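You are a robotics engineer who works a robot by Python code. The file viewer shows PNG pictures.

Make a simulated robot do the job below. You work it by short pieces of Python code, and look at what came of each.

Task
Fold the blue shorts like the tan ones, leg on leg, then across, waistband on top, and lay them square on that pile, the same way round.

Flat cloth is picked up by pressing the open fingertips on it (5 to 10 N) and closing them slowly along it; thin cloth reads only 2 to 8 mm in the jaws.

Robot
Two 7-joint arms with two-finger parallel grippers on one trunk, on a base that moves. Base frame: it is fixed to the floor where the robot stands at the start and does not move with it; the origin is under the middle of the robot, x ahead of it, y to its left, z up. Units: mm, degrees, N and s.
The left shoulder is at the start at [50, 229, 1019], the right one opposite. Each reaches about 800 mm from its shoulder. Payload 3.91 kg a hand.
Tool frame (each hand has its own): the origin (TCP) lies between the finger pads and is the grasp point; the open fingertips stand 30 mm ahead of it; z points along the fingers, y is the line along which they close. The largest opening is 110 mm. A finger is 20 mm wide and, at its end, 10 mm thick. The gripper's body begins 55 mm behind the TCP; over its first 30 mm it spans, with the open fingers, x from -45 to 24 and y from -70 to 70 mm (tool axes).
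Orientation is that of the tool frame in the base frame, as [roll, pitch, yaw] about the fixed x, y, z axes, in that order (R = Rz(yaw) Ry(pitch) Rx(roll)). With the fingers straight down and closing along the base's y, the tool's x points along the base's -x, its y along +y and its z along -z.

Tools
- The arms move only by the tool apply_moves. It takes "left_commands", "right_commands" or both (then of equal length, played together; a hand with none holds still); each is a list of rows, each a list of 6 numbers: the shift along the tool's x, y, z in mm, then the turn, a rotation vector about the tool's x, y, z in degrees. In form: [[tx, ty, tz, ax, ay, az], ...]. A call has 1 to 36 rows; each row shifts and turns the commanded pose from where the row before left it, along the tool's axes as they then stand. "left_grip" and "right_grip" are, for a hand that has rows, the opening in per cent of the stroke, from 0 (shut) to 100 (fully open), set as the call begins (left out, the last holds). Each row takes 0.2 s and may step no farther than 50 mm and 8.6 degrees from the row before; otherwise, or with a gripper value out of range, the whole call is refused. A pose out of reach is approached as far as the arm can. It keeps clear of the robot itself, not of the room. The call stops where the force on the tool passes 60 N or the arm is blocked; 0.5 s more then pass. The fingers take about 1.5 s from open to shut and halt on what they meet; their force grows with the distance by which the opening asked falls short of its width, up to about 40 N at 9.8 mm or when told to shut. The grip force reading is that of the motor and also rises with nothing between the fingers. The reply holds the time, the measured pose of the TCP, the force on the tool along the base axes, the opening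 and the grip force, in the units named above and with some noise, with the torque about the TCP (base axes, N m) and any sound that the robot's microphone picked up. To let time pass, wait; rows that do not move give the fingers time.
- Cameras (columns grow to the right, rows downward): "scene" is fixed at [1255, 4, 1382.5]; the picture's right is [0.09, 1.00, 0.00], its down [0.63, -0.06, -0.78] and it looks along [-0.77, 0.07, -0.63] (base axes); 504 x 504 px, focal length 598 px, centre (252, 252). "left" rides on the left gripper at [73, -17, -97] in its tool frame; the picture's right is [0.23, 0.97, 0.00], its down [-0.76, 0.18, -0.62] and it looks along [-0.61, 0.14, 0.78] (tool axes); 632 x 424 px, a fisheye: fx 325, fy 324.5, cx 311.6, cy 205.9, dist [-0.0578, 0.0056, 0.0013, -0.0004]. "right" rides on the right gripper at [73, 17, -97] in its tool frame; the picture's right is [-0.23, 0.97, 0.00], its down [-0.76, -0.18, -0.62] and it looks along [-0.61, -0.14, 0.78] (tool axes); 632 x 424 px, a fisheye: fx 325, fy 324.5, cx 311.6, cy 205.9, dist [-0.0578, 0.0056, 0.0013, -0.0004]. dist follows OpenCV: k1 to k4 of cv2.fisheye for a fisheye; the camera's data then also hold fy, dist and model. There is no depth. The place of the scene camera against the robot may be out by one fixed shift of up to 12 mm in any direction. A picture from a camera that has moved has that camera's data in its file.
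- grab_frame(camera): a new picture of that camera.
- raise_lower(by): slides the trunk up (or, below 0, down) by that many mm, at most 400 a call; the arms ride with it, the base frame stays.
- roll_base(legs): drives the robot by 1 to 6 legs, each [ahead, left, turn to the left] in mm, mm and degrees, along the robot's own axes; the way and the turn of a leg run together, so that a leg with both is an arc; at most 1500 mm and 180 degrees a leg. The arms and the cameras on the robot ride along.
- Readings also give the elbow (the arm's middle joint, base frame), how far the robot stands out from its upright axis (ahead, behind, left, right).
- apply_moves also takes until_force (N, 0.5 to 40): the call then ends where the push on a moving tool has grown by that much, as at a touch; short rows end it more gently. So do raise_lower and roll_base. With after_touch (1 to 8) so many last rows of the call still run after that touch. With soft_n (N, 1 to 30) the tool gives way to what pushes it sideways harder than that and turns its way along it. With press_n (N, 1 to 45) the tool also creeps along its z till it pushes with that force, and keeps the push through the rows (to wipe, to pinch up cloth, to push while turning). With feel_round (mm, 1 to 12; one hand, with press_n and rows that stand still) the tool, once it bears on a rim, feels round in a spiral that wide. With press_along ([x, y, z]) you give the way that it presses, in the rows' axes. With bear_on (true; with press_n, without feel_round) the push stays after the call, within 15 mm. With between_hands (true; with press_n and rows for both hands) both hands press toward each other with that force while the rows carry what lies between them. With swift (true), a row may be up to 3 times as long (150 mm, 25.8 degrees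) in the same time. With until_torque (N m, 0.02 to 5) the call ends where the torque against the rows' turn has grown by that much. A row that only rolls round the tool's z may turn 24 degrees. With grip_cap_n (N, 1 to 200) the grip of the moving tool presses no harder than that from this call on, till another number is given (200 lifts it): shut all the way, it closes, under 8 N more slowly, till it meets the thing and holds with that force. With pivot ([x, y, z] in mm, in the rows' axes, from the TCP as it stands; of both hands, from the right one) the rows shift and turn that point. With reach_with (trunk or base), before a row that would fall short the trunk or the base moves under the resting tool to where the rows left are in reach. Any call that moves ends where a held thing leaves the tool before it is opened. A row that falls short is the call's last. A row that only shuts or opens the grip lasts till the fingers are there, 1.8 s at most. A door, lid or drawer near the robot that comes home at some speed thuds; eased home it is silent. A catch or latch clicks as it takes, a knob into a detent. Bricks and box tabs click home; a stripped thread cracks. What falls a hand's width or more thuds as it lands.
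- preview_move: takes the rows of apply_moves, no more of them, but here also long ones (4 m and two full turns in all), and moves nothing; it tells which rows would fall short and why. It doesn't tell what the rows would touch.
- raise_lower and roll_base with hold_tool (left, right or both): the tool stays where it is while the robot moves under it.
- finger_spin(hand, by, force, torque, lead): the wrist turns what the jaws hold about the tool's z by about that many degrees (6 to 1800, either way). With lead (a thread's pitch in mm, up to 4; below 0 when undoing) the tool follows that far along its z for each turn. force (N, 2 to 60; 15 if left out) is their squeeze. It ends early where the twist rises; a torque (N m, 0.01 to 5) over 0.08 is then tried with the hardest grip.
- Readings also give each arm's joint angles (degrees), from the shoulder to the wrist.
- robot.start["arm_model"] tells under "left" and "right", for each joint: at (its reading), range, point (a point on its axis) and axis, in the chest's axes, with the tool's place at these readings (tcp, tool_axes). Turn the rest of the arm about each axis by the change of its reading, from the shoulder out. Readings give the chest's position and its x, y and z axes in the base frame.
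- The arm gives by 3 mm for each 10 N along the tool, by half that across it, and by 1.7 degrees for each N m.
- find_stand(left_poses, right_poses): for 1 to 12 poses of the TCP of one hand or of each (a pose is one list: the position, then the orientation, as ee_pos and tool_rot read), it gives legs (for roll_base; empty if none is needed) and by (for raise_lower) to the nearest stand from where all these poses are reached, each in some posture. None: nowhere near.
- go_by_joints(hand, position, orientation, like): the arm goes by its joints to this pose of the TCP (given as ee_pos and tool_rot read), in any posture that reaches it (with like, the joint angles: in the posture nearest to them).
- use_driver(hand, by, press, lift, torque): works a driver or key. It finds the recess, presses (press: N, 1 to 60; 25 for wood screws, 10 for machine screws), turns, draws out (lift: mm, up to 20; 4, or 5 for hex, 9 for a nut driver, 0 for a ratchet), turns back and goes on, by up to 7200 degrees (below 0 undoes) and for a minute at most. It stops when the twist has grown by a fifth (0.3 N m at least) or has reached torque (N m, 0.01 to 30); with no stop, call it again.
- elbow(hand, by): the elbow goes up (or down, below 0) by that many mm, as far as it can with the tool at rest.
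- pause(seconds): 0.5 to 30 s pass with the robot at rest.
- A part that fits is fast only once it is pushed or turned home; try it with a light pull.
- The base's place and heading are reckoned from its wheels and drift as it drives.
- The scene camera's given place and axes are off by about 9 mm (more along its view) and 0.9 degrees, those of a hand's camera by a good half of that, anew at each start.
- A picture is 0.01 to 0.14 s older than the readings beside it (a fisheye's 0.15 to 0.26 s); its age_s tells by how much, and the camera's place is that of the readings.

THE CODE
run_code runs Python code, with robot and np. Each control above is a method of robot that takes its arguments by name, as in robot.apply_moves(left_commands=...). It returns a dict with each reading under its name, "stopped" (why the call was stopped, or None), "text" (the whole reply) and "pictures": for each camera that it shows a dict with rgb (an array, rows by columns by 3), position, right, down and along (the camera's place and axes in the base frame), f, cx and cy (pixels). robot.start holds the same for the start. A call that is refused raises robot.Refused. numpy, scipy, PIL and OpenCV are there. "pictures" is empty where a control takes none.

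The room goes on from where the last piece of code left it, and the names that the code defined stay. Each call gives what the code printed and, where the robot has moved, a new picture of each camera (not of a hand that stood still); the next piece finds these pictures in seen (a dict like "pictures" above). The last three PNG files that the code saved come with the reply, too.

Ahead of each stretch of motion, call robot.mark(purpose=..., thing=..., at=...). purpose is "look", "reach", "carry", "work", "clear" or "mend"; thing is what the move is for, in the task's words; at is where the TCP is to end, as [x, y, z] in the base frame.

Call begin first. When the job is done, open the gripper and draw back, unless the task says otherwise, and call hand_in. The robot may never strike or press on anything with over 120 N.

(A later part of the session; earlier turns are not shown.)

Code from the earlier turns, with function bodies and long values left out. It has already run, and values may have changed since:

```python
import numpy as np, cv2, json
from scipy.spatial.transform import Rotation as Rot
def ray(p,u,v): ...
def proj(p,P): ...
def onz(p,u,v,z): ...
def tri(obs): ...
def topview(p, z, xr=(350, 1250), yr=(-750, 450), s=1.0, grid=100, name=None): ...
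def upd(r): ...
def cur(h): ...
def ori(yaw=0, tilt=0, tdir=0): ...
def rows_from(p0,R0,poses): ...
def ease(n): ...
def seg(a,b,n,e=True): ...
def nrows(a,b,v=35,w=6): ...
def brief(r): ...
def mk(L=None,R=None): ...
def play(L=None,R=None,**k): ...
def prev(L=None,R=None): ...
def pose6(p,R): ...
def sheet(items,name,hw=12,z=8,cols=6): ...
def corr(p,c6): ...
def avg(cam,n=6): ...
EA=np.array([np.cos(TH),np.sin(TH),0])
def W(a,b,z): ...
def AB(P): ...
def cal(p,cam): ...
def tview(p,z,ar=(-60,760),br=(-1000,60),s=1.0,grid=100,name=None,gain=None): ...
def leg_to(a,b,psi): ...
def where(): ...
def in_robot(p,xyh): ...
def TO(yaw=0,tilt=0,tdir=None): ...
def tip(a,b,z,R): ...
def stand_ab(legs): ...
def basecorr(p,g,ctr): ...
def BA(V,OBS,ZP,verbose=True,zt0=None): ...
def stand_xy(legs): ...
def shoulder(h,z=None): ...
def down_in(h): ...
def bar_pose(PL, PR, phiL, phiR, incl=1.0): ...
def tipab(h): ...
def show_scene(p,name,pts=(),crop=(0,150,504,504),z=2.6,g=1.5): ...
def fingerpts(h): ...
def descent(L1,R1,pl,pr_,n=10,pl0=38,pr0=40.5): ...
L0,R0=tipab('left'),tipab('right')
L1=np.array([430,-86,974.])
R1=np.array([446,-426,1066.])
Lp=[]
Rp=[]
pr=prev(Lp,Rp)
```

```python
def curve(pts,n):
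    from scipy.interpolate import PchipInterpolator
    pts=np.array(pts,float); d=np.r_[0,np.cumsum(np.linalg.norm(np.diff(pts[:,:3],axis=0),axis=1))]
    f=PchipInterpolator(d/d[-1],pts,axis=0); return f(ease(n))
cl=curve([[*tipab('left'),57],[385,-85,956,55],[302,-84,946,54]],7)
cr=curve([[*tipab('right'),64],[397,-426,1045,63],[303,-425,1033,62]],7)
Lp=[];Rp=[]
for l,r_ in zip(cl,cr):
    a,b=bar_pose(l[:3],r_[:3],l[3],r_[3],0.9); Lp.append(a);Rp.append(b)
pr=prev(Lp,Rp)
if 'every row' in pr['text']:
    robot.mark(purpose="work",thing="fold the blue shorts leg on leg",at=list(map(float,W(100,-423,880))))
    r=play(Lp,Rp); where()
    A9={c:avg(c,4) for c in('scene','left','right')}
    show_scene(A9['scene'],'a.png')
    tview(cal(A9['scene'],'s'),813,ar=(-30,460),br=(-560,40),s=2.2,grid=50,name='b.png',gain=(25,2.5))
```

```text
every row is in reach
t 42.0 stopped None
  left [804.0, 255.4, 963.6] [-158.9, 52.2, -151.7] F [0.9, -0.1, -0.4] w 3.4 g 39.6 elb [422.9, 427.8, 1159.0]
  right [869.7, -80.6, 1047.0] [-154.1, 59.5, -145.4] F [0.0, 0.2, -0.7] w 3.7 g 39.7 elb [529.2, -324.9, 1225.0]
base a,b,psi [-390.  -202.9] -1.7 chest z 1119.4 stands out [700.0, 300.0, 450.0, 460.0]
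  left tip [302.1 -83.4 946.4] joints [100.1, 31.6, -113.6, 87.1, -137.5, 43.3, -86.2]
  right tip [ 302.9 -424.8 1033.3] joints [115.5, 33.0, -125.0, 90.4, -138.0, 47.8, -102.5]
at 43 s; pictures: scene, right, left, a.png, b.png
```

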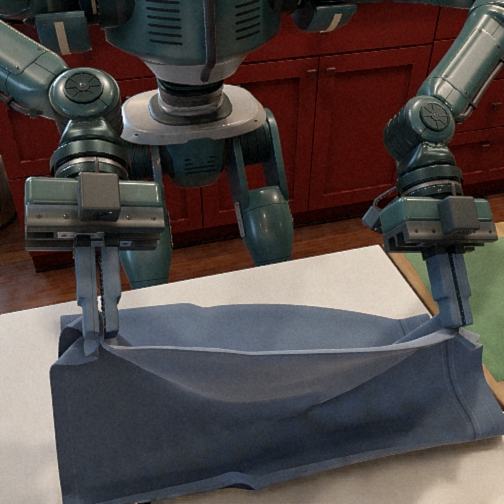

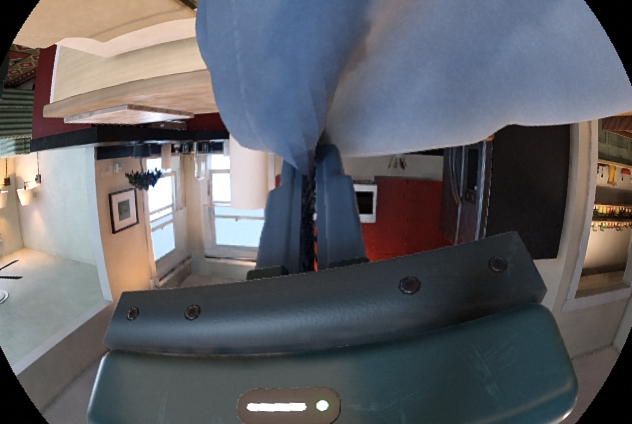

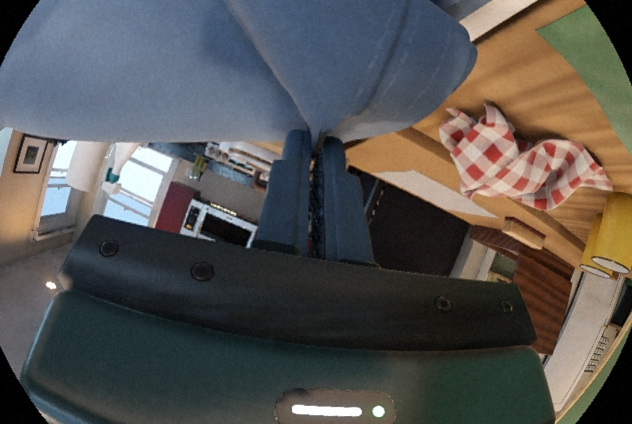

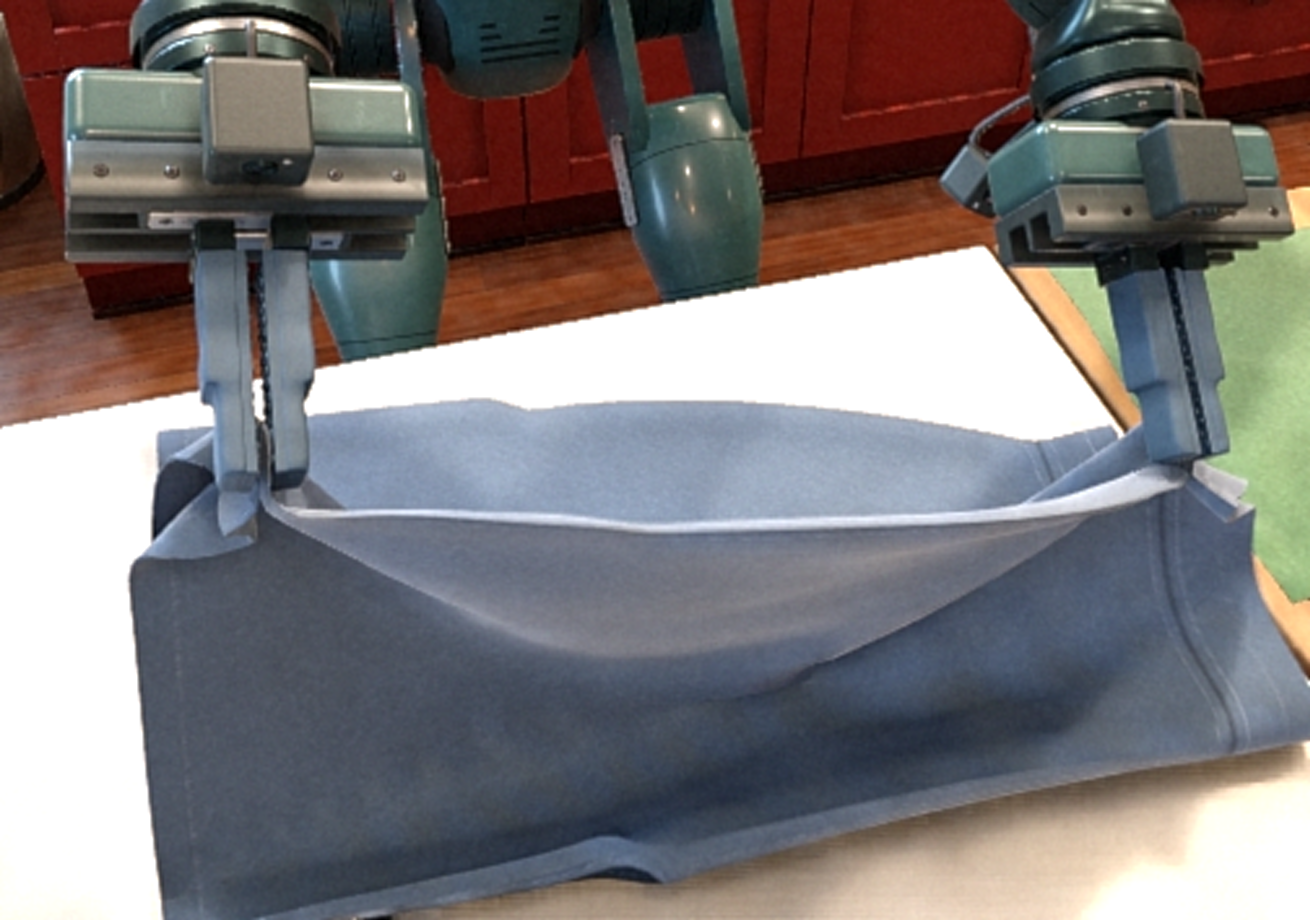

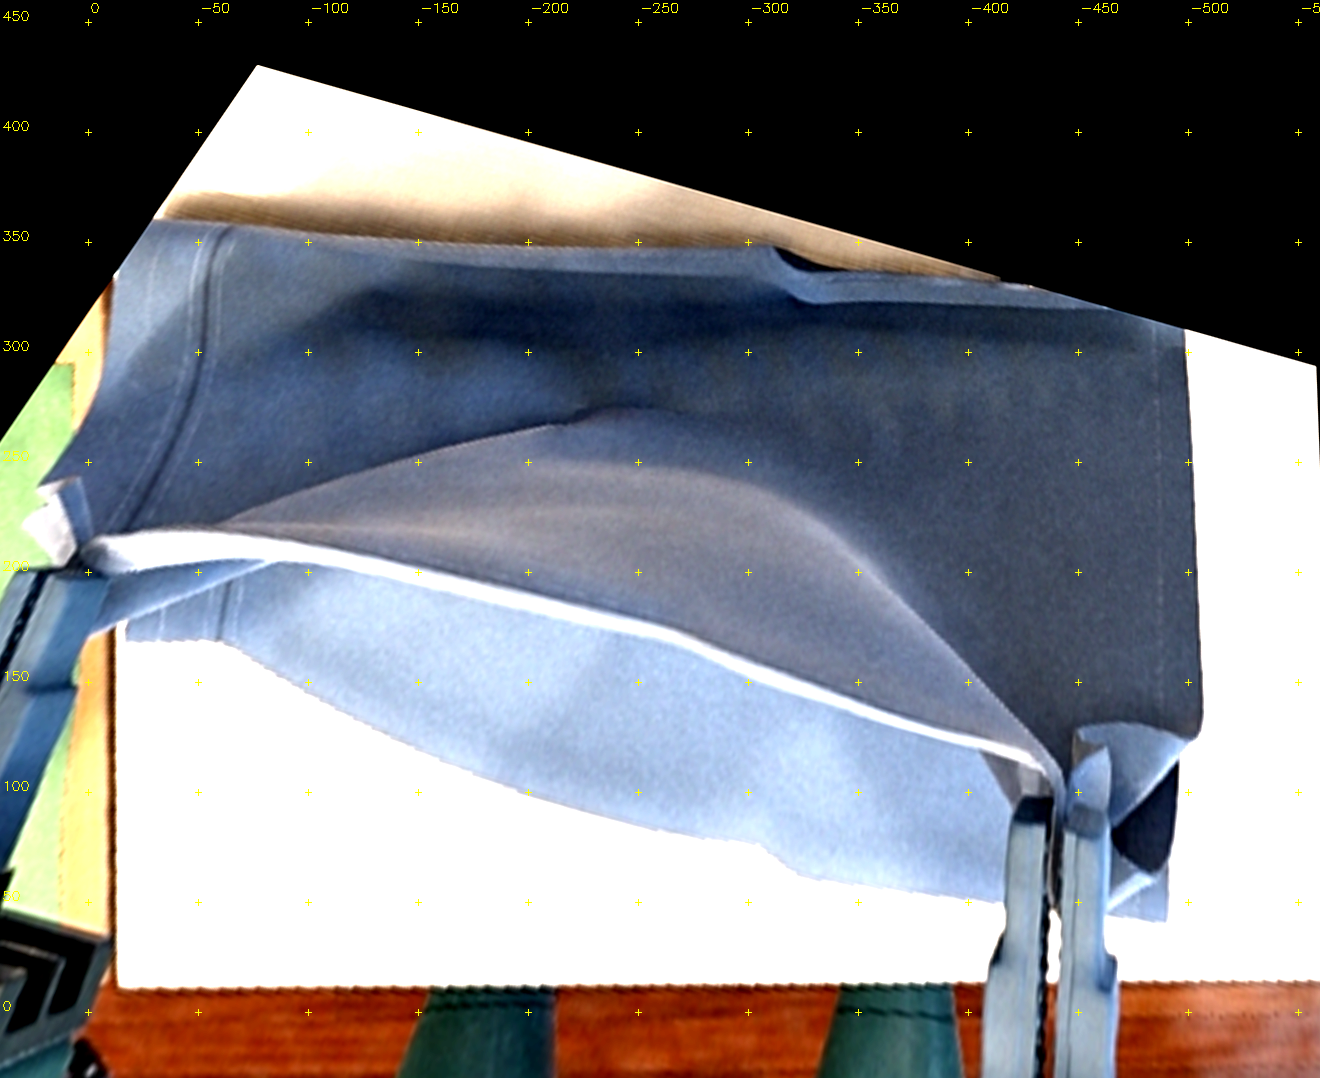

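```python
def lay(pl,pr_):
    cl=curve([[*tipab('left'),54],[268,-84,910,(54+pl)/2],[218,-84,866,pl]],10)
    cr=curve([[*tipab('right'),62],[240,-425,950,(62+pr_)/2],[150,-425,872,pr_]],10)
    Lp=[];Rp=[]
    for l,r_ in zip(cl,cr):
        a,b=bar_pose(l[:3],r_[:3],l[3],r_[3],0.9); Lp.append(a);Rp.append(b)
    return Lp,Rp
for pl,pr_ in((60,68),(57,66),(55,63)):
    Lp,Rp=lay(pl,pr_); pr=prev(Lp,Rp)
    if 'every row' in pr['text']:
        print(pl,pr_)
        r=play(Lp,Rp); where()
        A10={c:avg(c,4) for c in('scene','left','right')}
        show_scene(A10['scene'],'a.png')
        tview(cal(A10['scene'],'s'),813,ar=(-30,460),br=(-560,40),s=2.2,grid=50,name='b.png',gain=(25,2.))
        break
```

```text
left hand would fall short: row 9, 10 (row 9: joint 5 at its end (1 is at the shoulder); short by 8.0 mm and 1.0 degrees; another posture of the arm reaches the last pose; with reach_with the robot looks for a place from which the rows are in reach)
right hand would fall short: row 8, 10 (row 8: joint 3, 5 at its end (1 is at the shoulder); short by 25.0 mm and 2.0 degrees; another posture of the arm reaches the last pose; with reach_with the robot looks for a place from which the rows are in reach)
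right hand would fall short: row 9 (row 9: joint 3, 5 at its end (1 is at the shoulder); short by 21.0 mm and 1.0 degrees; another posture of the arm reaches the last pose; with reach_with the robot looks for a place from which the rows are in reach)
every row is in reach
55 63
t 45.0 stopped None
  left [722.0, 239.1, 883.4] [-178.1, 54.9, -178.4] F [0.9, -0.2, -0.2] w 3.4 g 40.4 elb [404.1, 452.9, 1130.9]
  right [719.1, -107.3, 884.8] [-177.4, 62.7, -178.0] F [-0.1, -0.5, -0.4] w 3.7 g 39.7 elb [546.2, -299.9, 1201.0]
base a,b,psi [-390.  -202.9] -1.7 chest z 1120.6 stands out [610.0, 300.0, 470.0, 430.0]
  left tip [218.2 -84.6 866.2] joints [94.6, 37.5, -120.1, 104.2, -159.4, 47.9, -81.6]
  right tip [ 149.5 -424.3  871.1] joints [110.0, 27.4, -146.6, 118.7, -163.7, 73.1, -44.0]
at 45 s; pictures: scene, right, left, a.png, b.png
```

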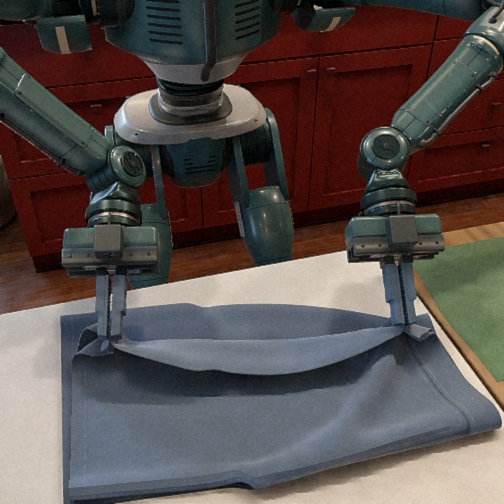

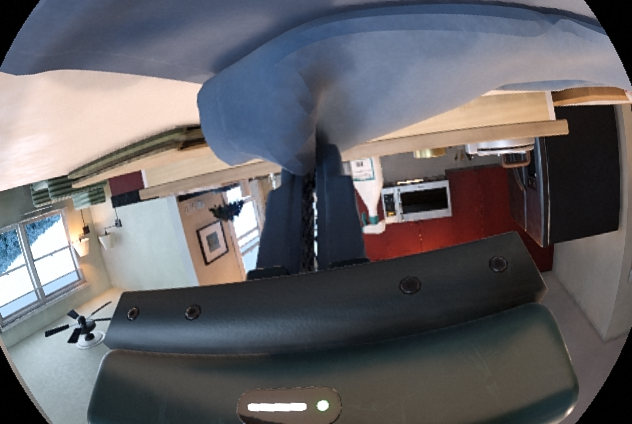

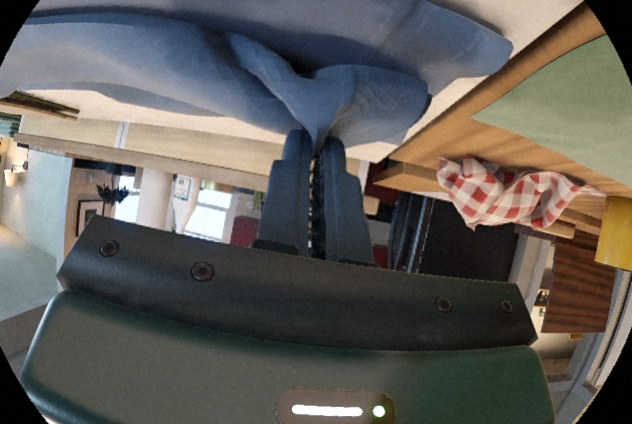

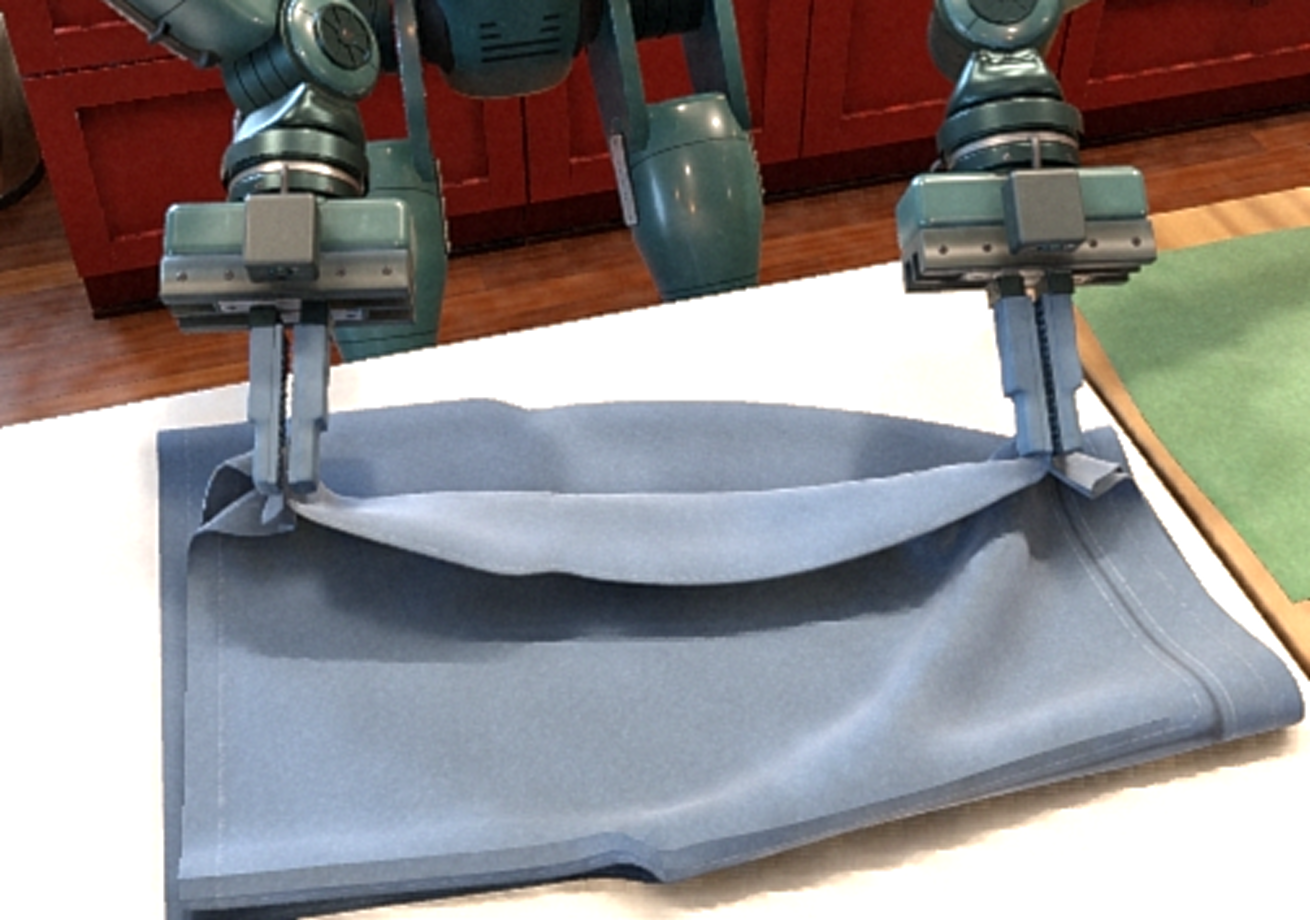

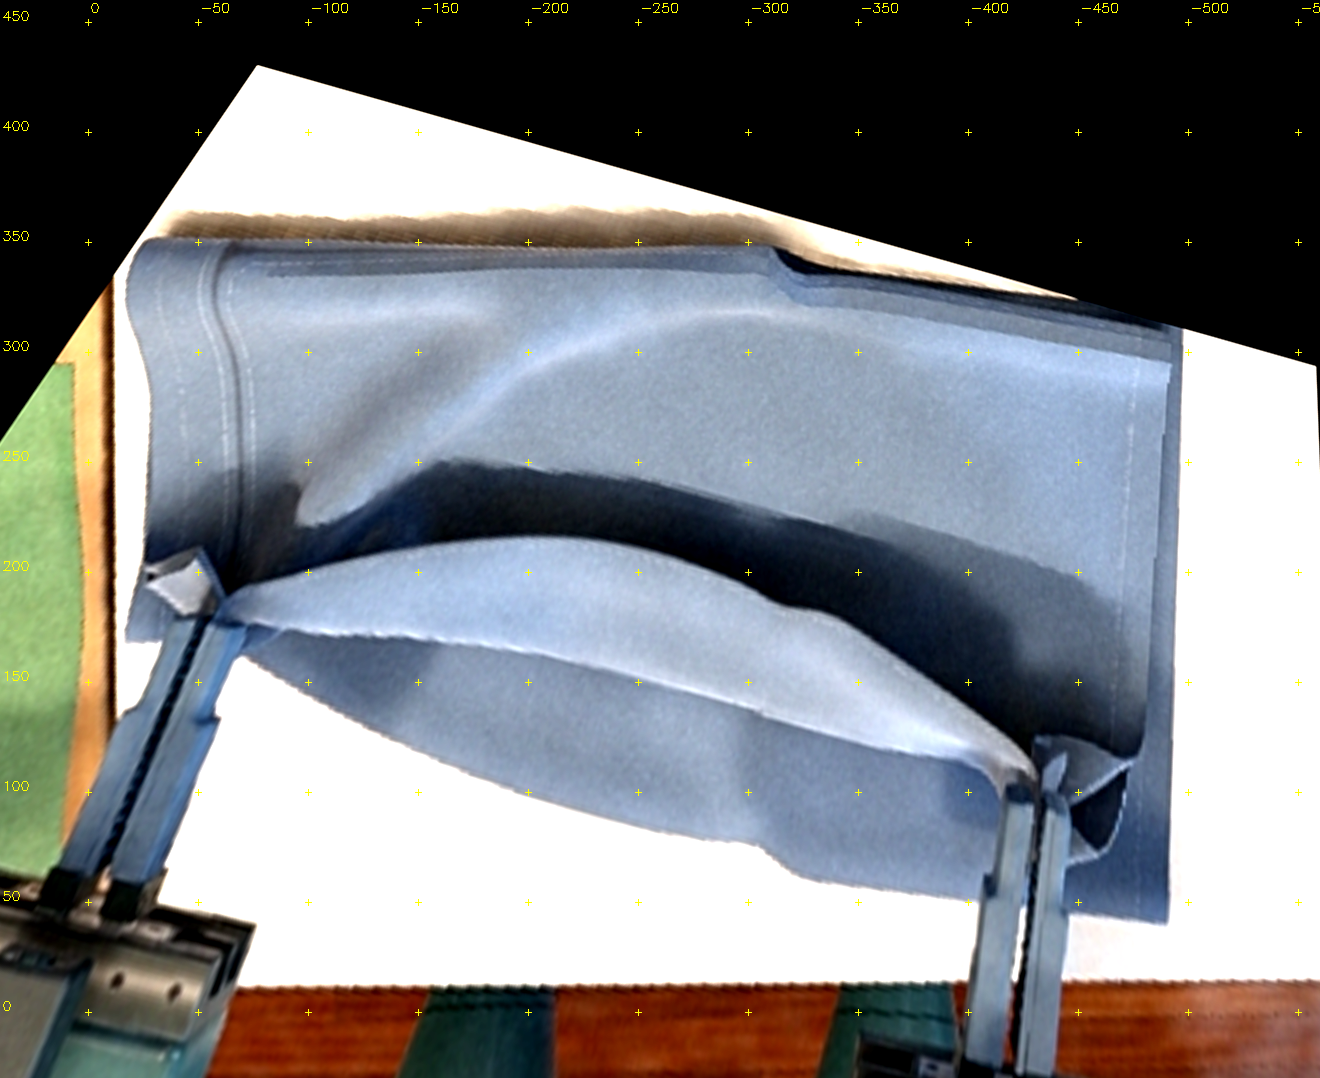

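```python
def lay2(L1,R1,pl,pr_,n=4):
    L0,R0=tipab('left'),tipab('right'); Lp=[];Rp=[]
    for s in ease(n):
        a,b=bar_pose(L0+(np.array(L1)-L0)*s,R0+(np.array(R1)-R0)*s,55+(pl-55)*s,63+(pr_-63)*s,0.9); Lp.append(a);Rp.append(b)
    return Lp,Rp
for pl,pr_ in((55,63),(54,61),(53,59),(51,56)):
    Lp,Rp=lay2([198,-83,836],[112,-425,836],pl,pr_); pr=prev(Lp,Rp)
    if 'every row' in pr['text']:
        print(pl,pr_)
        r=play(Lp,Rp); where()
        A10={c:avg(c,4) for c in('scene','left','right')}
        show_scene(A10['scene'],'a.png')
        tview(cal(A10['scene'],'s'),813,ar=(-30,460),br=(-560,40),s=2.2,grid=50,name='b.png',gain=(25,2.))
        break
```

```text
left hand would fall short: row 4 (row 4: joint 5 at its end (1 is at the shoulder); short by 4.0 mm and 0.0 degrees; another posture of the arm reaches the last pose; with reach_with the robot looks for a place from which the rows are in reach)
right hand would fall short: row 2 (row 2: joint 3, 5 at its end (1 is at the shoulder); short by 17.0 mm and 1.0 degrees; another posture of the arm reaches the last pose; with reach_with the robot looks for a place from which the rows are in reach)
right hand would fall short: row 3 (row 3: joint 3, 5 at its end (1 is at the shoulder); short by 17.0 mm and 1.0 degrees; another posture of the arm reaches the last pose; with reach_with the robot looks for a place from which the rows are in reach)
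every row is in reach
53 59
t 46.5 stopped None
  left [702.1, 237.8, 853.6] [179.9, 53.1, 176.9] F [1.1, -0.3, 0.2] w 3.4 g 40.3 elb [400.1, 458.0, 1118.0]
  right [684.1, -115.3, 852.0] [179.7, 59.5, 177.0] F [0.6, 0.6, 0.2] w 3.7 g 40.3 elb [552.0, -300.1, 1177.1]
base a,b,psi [-390.  -202.9] -1.7 chest z 1120.4 stands out [590.0, 300.0, 480.0, 430.0]
  left tip [197.7 -82.8 835.6] joints [91.8, 38.7, -121.6, 105.8, -163.0, 46.8, -82.0]
  right tip [ 112.7 -425.8  836.8] joints [105.1, 27.7, -146.7, 122.0, -164.5, 77.9, -40.0]
at 47 s; pictures: scene, right, left, a.png, b.png
```

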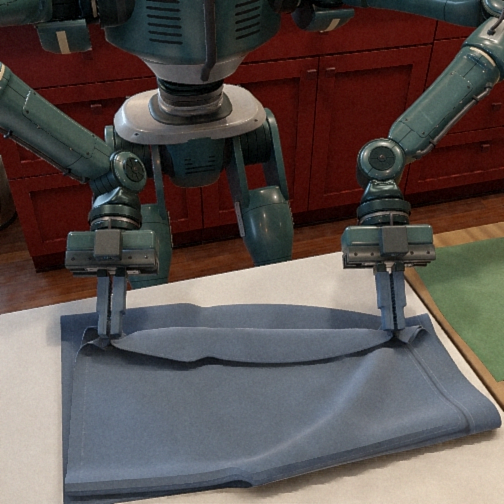

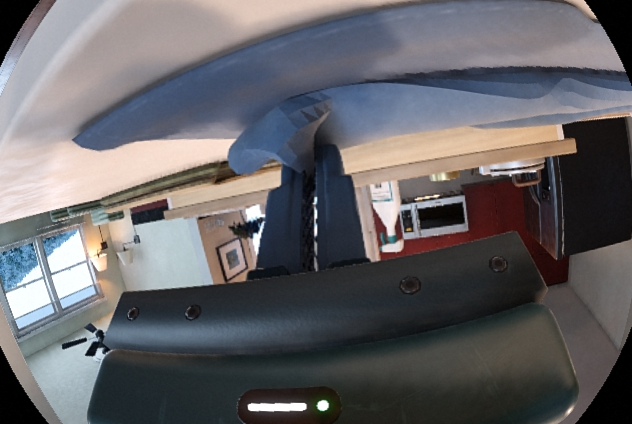

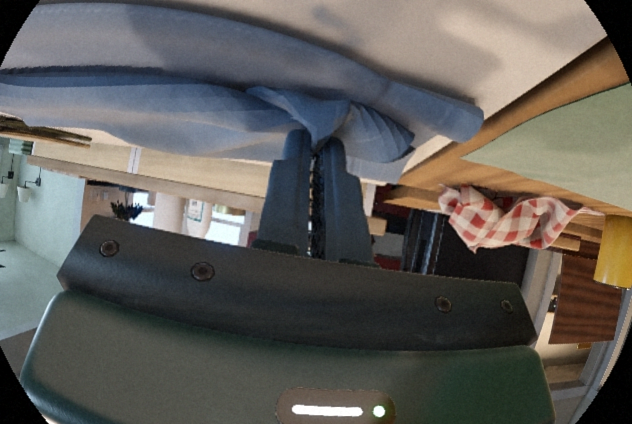

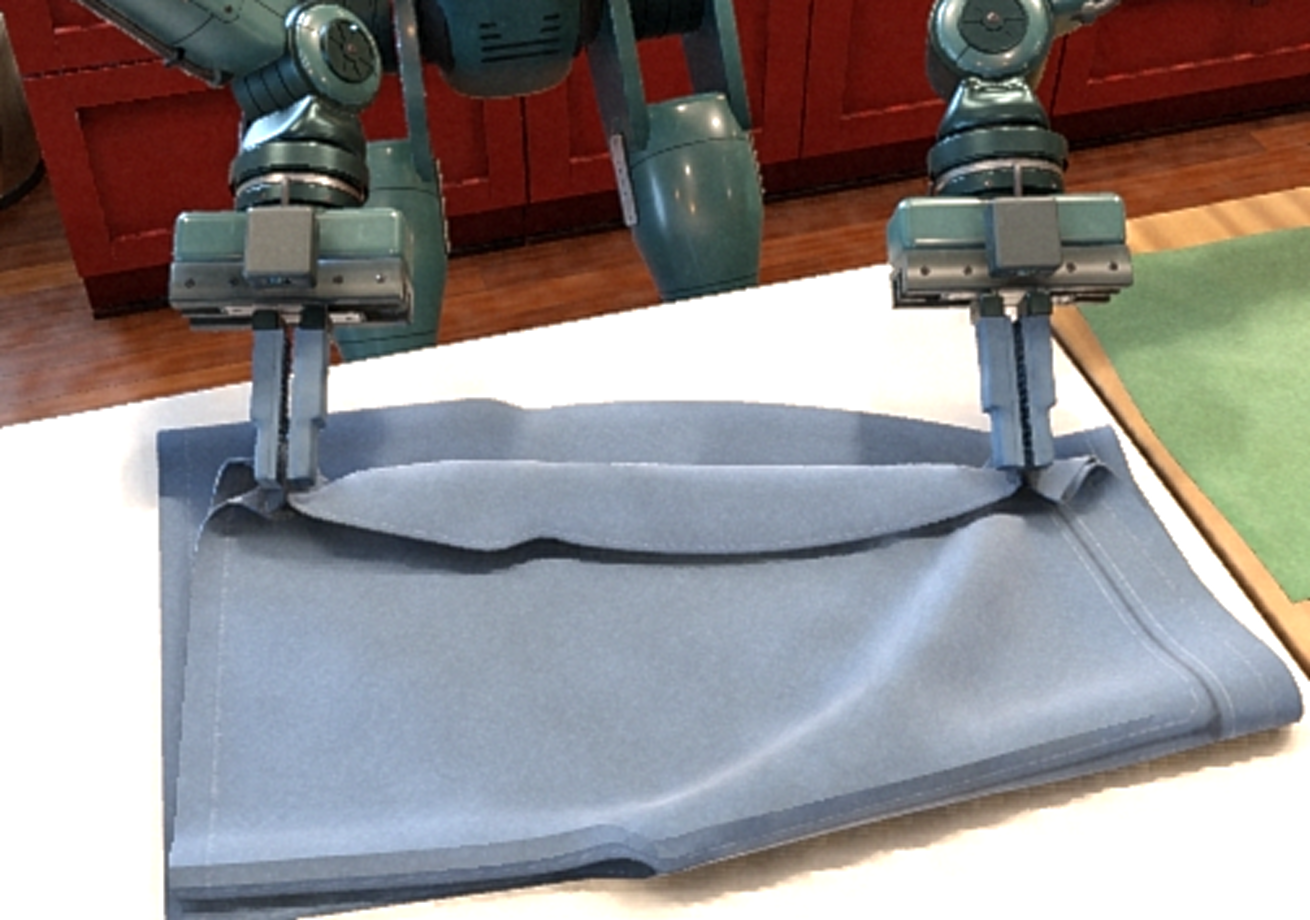

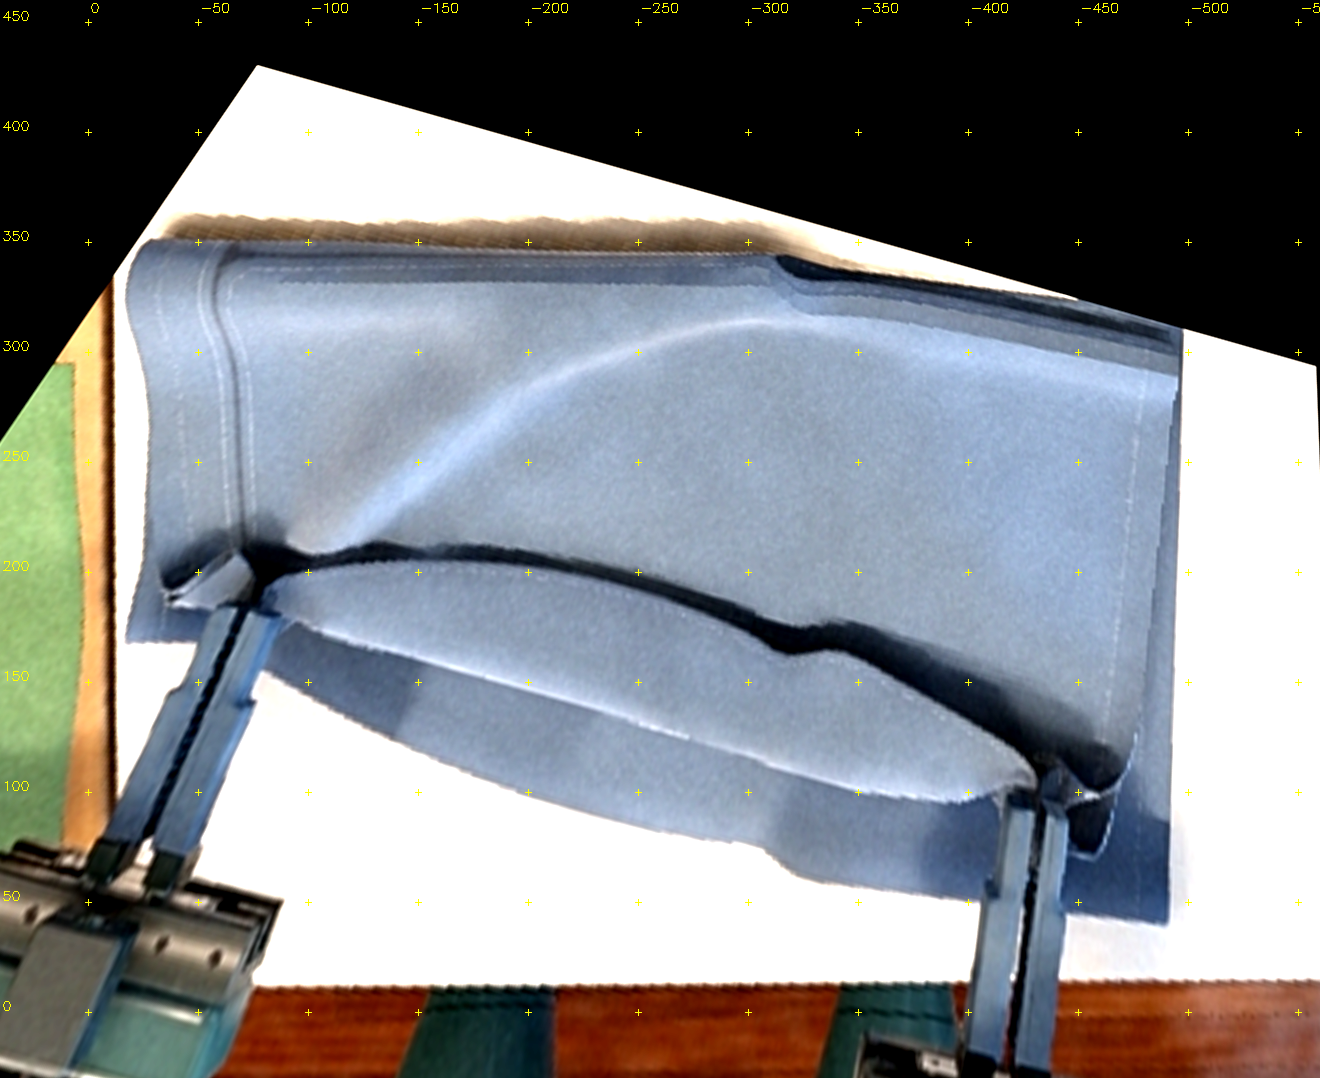

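```python
pL,RL=cur('left'); pR,RR=cur('right')
sl=[(4,0,0),(10,-2,0),(15,-8,2),(18,-20,8),(20,-32,18),(20,-40,28)]
Lp=[(pL+RL.apply([0,y,0])+EA*da+[0,0,dz],RL*Rot.from_rotvec([0,0,0])) for y,da,dz in sl]
Rp=[(pR+RR.apply([0,-y,0])+EA*da+[0,0,dz],RR) for y,da,dz in sl]
def retilt(pose,d):
    p,R=pose; t=p+R.apply([0,0,30]); R2=R*Rot.from_rotvec([0,np.radians(d),0]); return (t-R2.apply([0,0,30]),R2)
sg=1 if retilt((pL,RL),5)[1].apply([0,0,1])[2]<RL.apply([0,0,1])[2] else -1
Lp=[retilt(q,sg*d) for q,d in zip(Lp,(0,1,2,4,6,8))]; Rp=[retilt(q,sg*d) for q,d in zip(Rp,(0,1,3,6,9,11))]
pr=prev(Lp,Rp)
if 'every row' in pr['text']:
    robot.mark(purpose="clear",thing="blue shorts, folded leg on leg",at=list(map(float,Rp[-1][0])))
    r=play(Lp,Rp,left_grip=55,right_grip=55,grip_cap_n=200); where()
    A11={c:avg(c,4) for c in('scene','left','right')}
    show_scene(A11['scene'],'a.png')
    tview(cal(A11['scene'],'s'),813,ar=(-30,460),br=(-560,40),s=2.2,grid=50,name='b.png',gain=(25,2.))
```

```text
every row is in reach
t 48.8 stopped None
  left [666.8, 249.7, 884.9] [179.5, 45.2, 176.6] F [0.6, 0.1, 0.1] w 60.5 g 0.1 elb [375.9, 477.2, 1148.8]
  right [647.6, -143.8, 883.6] [179.5, 48.4, 177.0] F [0.0, -0.1, -0.1] w 60.8 g 0.0 elb [509.9, -386.8, 1177.9]
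base a,b,psi [-390.  -202.9] -1.7 chest z 1119.3 stands out [570.0, 300.0, 500.0, 510.0]
  left tip [162.8 -63.4 863.8] joints [99.9, 44.1, -121.7, 114.0, -145.3, 48.8, -94.2]
  right tip [  68.  -445.7  863.7] joints [108.8, 45.8, -137.3, 132.8, -154.4, 73.7, -59.3]
at 49 s; pictures: scene, right, left, a.png, b.png
```

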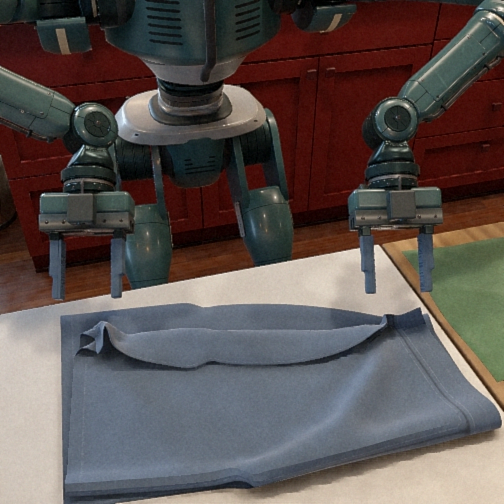

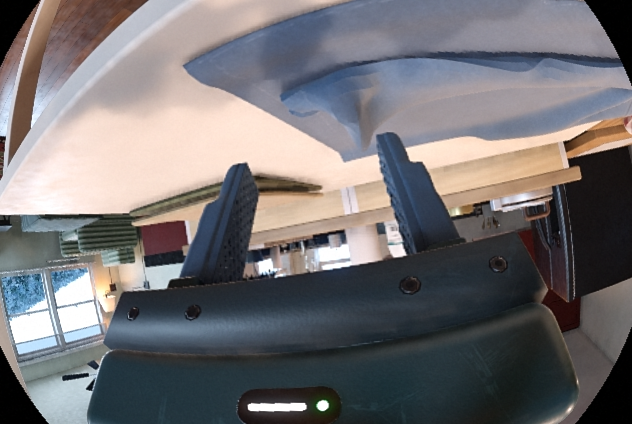

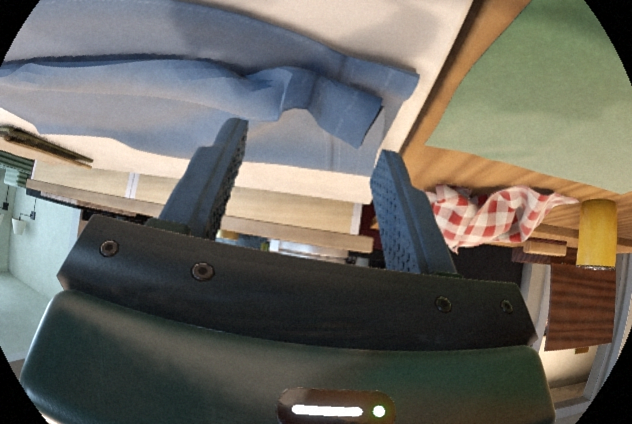

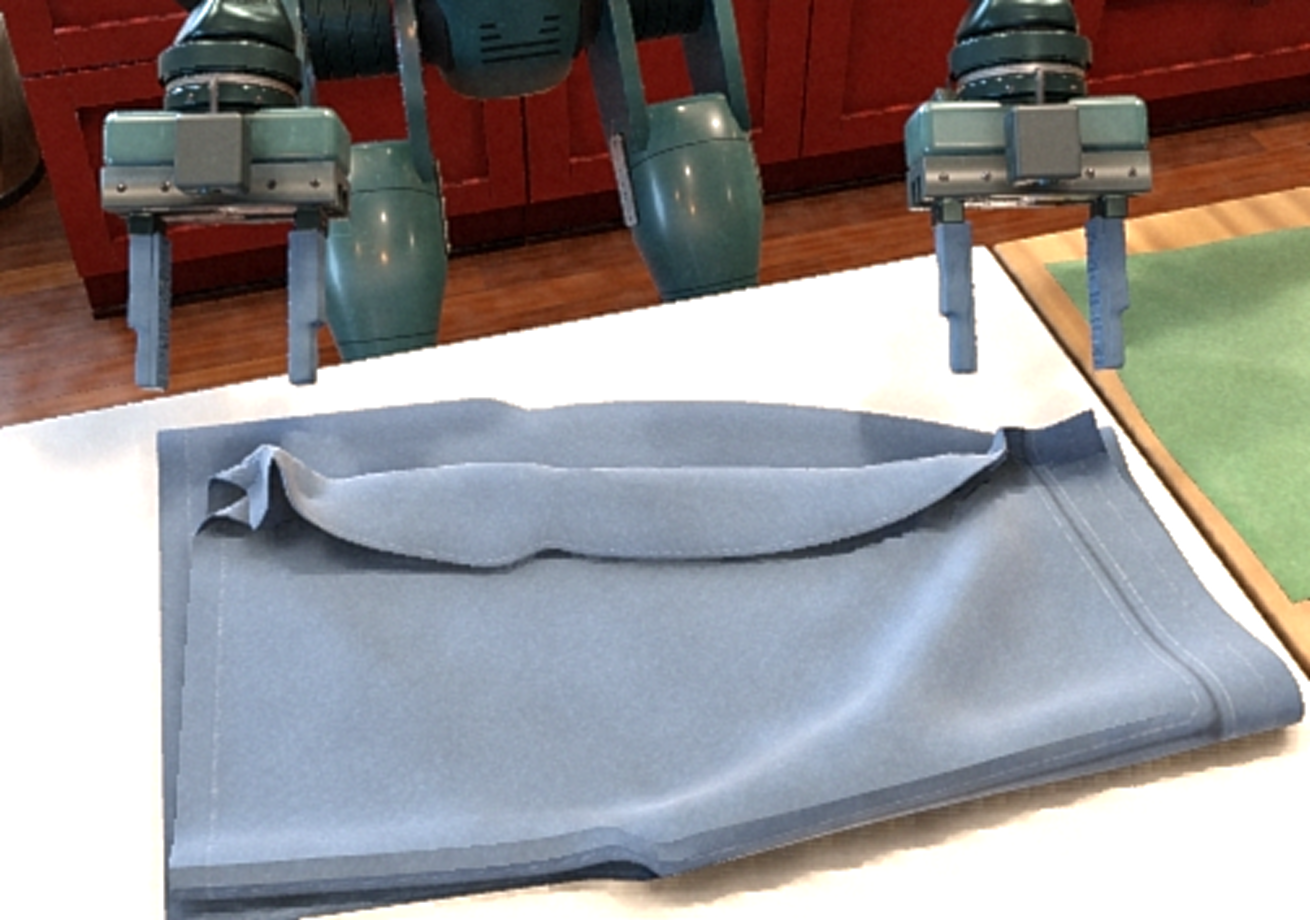

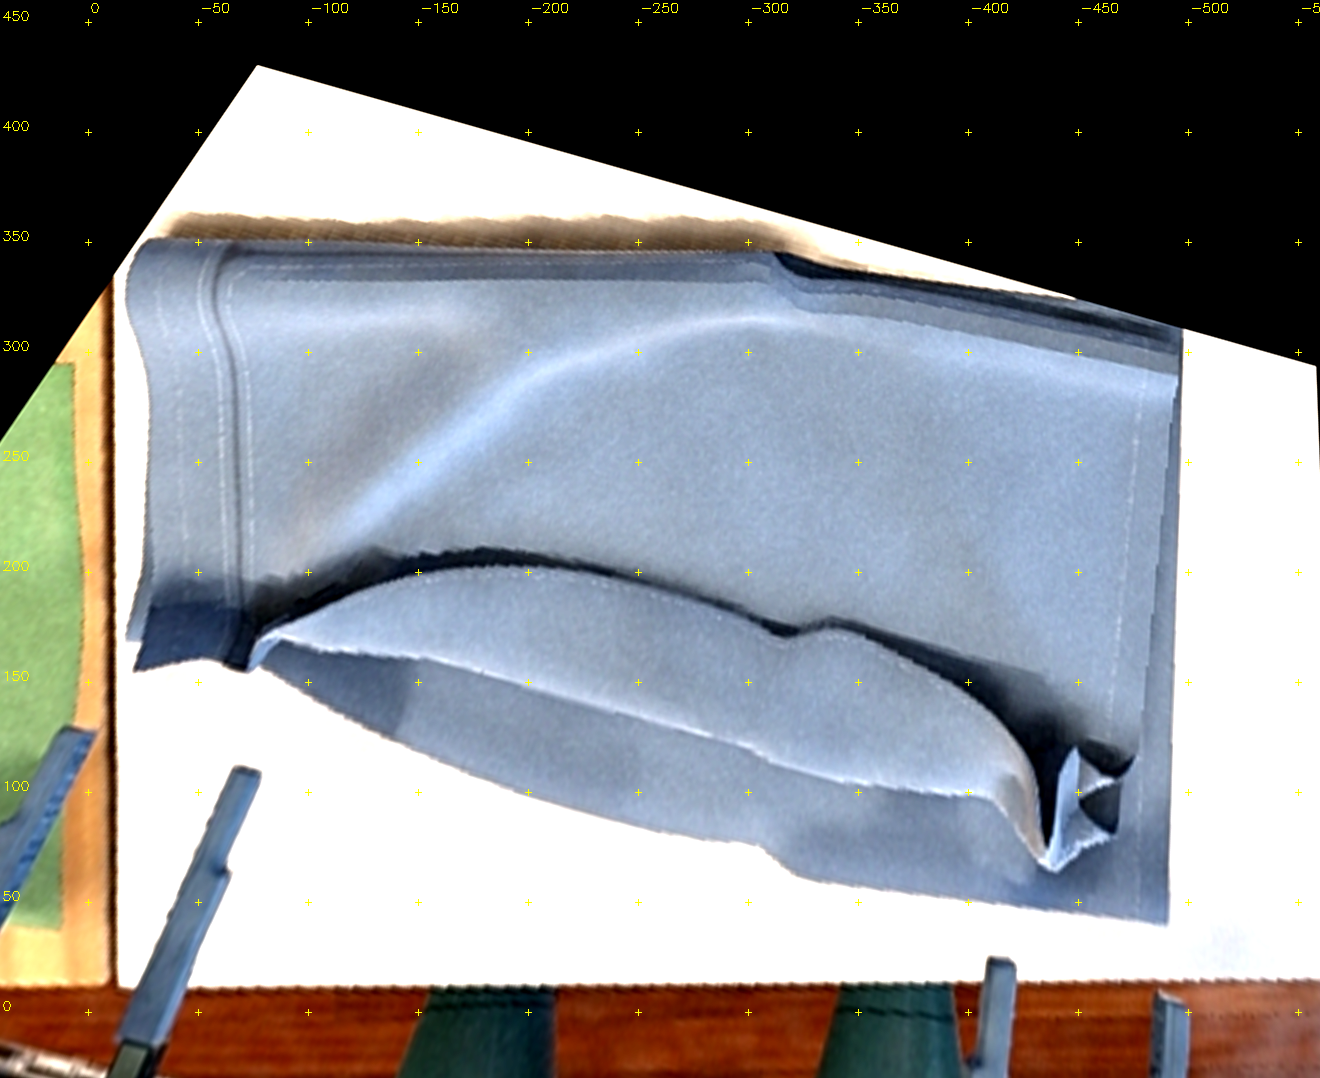

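```python
def tpath(h,keys,n):
    # keys: list of (a,b,z,yaw,tilt); smooth path of the fingertips from the present pose
    p0,R0=cur(h); t0=tipab(h)
    pts=curve([t0]+[k[:3] for k in keys],n)
    R1=keys[-1][3] if isinstance(keys[-1][3],Rot) else TO(*keys[-1][3:])
    rv=(R0.inv()*R1).as_rotvec()
    return [tip(*q,R0*Rot.from_rotvec(rv*s)) for q,s in zip(pts,ease(n))]
Lp=tpath('left',[(225,-160,872),(256,-218,845),(258,-220,827,0,25)],10)
Rp=tpath('right',[(150,-410,885),(205,-386,862),(210,-385,835,0,0)],10)
pr=prev(Lp,Rp)
if 'every row' in pr['text']:
    robot.mark(purpose="mend",thing="turned-back side seam of the blue shorts",at=list(map(float,Rp[-1][0])))
    r=play(Lp,Rp,right_grip=82); where()
    r=upd(robot.apply_moves(left_commands=[[0]*6]*4,press_n=8,press_along=list(map(float,down_in('left'))),bear_on=True)); brief(r); where()
    A12={c:avg(c,3) for c in('scene','left','right')}
    show_scene(A12['scene'],'a.png',fingerpts('left')+fingerpts('right'))
```

```text
every row is in reach
t 51.4 stopped None
  left [799.8, 112.0, 854.1] [-179.7, 24.9, -168.4] F [0.0, 0.0, 0.0] w 60.5 g 0.0 elb [489.9, 270.0, 1109.1]
  right [797.2, -57.3, 864.8] [-180.0, -0.2, -168.8] F [0.1, 0.1, 0.1] w 89.9 g 0.1 elb [568.1, -237.0, 1128.0]
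base a,b,psi [-390.  -202.9] -1.7 chest z 1120.0 stands out [660.0, 300.0, 300.0, 380.0]
  left tip [ 258.2 -219.5  826.9] joints [89.4, -0.3, -111.2, 51.8, -99.5, 59.0, -118.6]
  right tip [ 209.7 -384.9  834.8] joints [93.0, 17.4, -112.7, 52.1, -73.8, 74.9, -149.4]
t 52.5 stopped None
  left [800.1, 112.2, 840.8] [-179.7, 24.9, -168.4] F [0.4, 0.1, 1.3] w 60.5 g 0.0 elb [490.0, 267.0, 1101.1]
  right [797.5, -57.5, 865.0] [-180.0, -0.1, -168.9] F [0.2, -0.1, 0.2] w 89.9 g 0.1 elb [568.1, -237.0, 1128.0]
base a,b,psi [-390.  -202.9] -1.7 chest z 1120.0 stands out [660.0, 300.0, 300.0, 380.0]
  left tip [ 258.5 -219.3  813.6] joints [87.9, -0.8, -111.7, 50.6, -100.2, 57.8, -118.6]
  right tip [ 210.1 -385.1  835. ] joints [93.1, 17.4, -112.8, 52.3, -73.9, 74.9, -149.3]
at 53 s; pictures: scene, right, left, a.png
```

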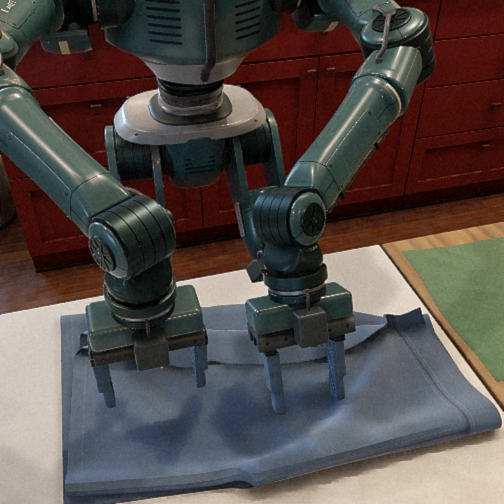

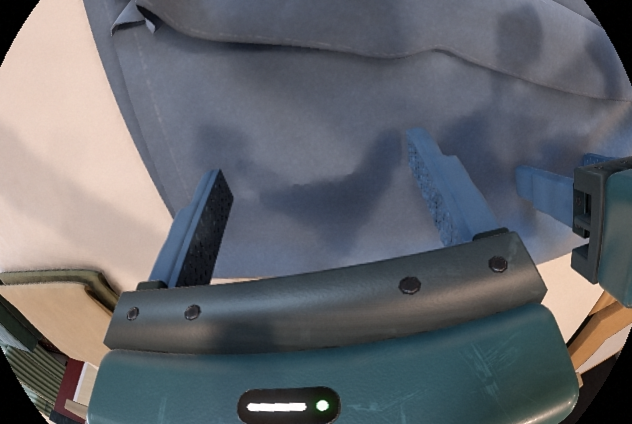

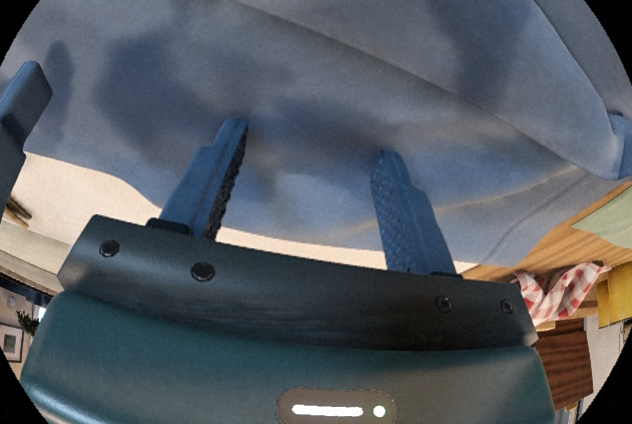

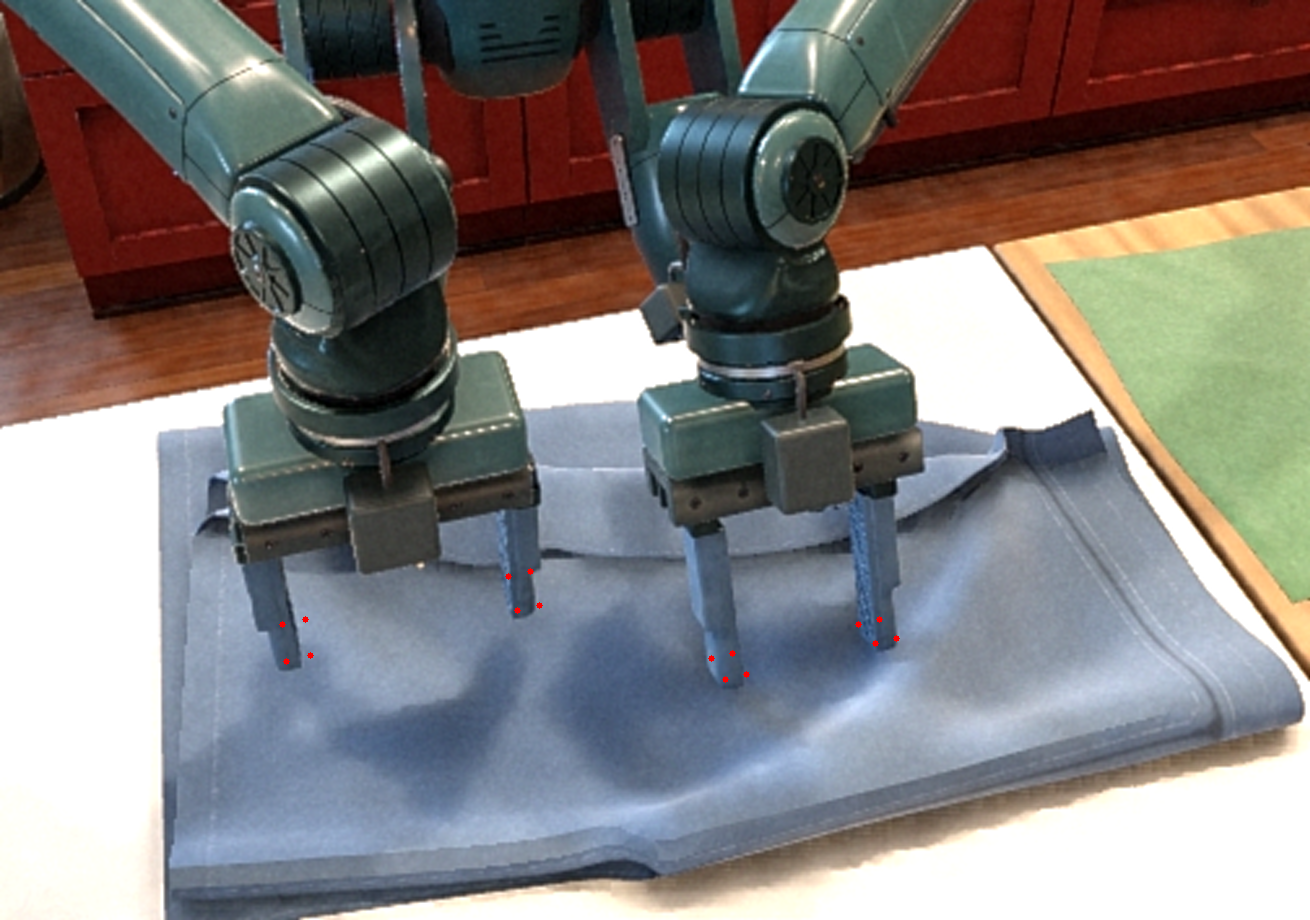

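```python
r=upd(robot.apply_moves(left_commands=[[0]*6]*4,press_n=8,press_along=list(map(float,down_in('left'))),bear_on=True)); brief(r); where()
```

```text
t 53.5 stopped None
  left [800.3, 112.1, 839.6] [-179.5, 25.1, -168.3] F [-0.8, 0.6, 6.8] w 60.5 g 0.1 elb [489.1, 265.9, 1100.2]
  right [797.1, -57.5, 865.2] [180.0, 0.0, -168.9] F [0.2, 0.1, 0.5] w 89.9 g 0.0 elb [568.1, -237.0, 1128.0]
base a,b,psi [-390.  -202.9] -1.7 chest z 1120.0 stands out [660.0, 300.0, 300.0, 380.0]
  left tip [ 258.8 -219.5  812.4] joints [87.7, -0.9, -111.8, 50.4, -100.4, 57.5, -118.5]
  right tip [ 209.7 -385.1  835.2] joints [93.1, 17.4, -112.8, 52.3, -73.9, 74.8, -149.3]
at 54 s; pictures: scene
```

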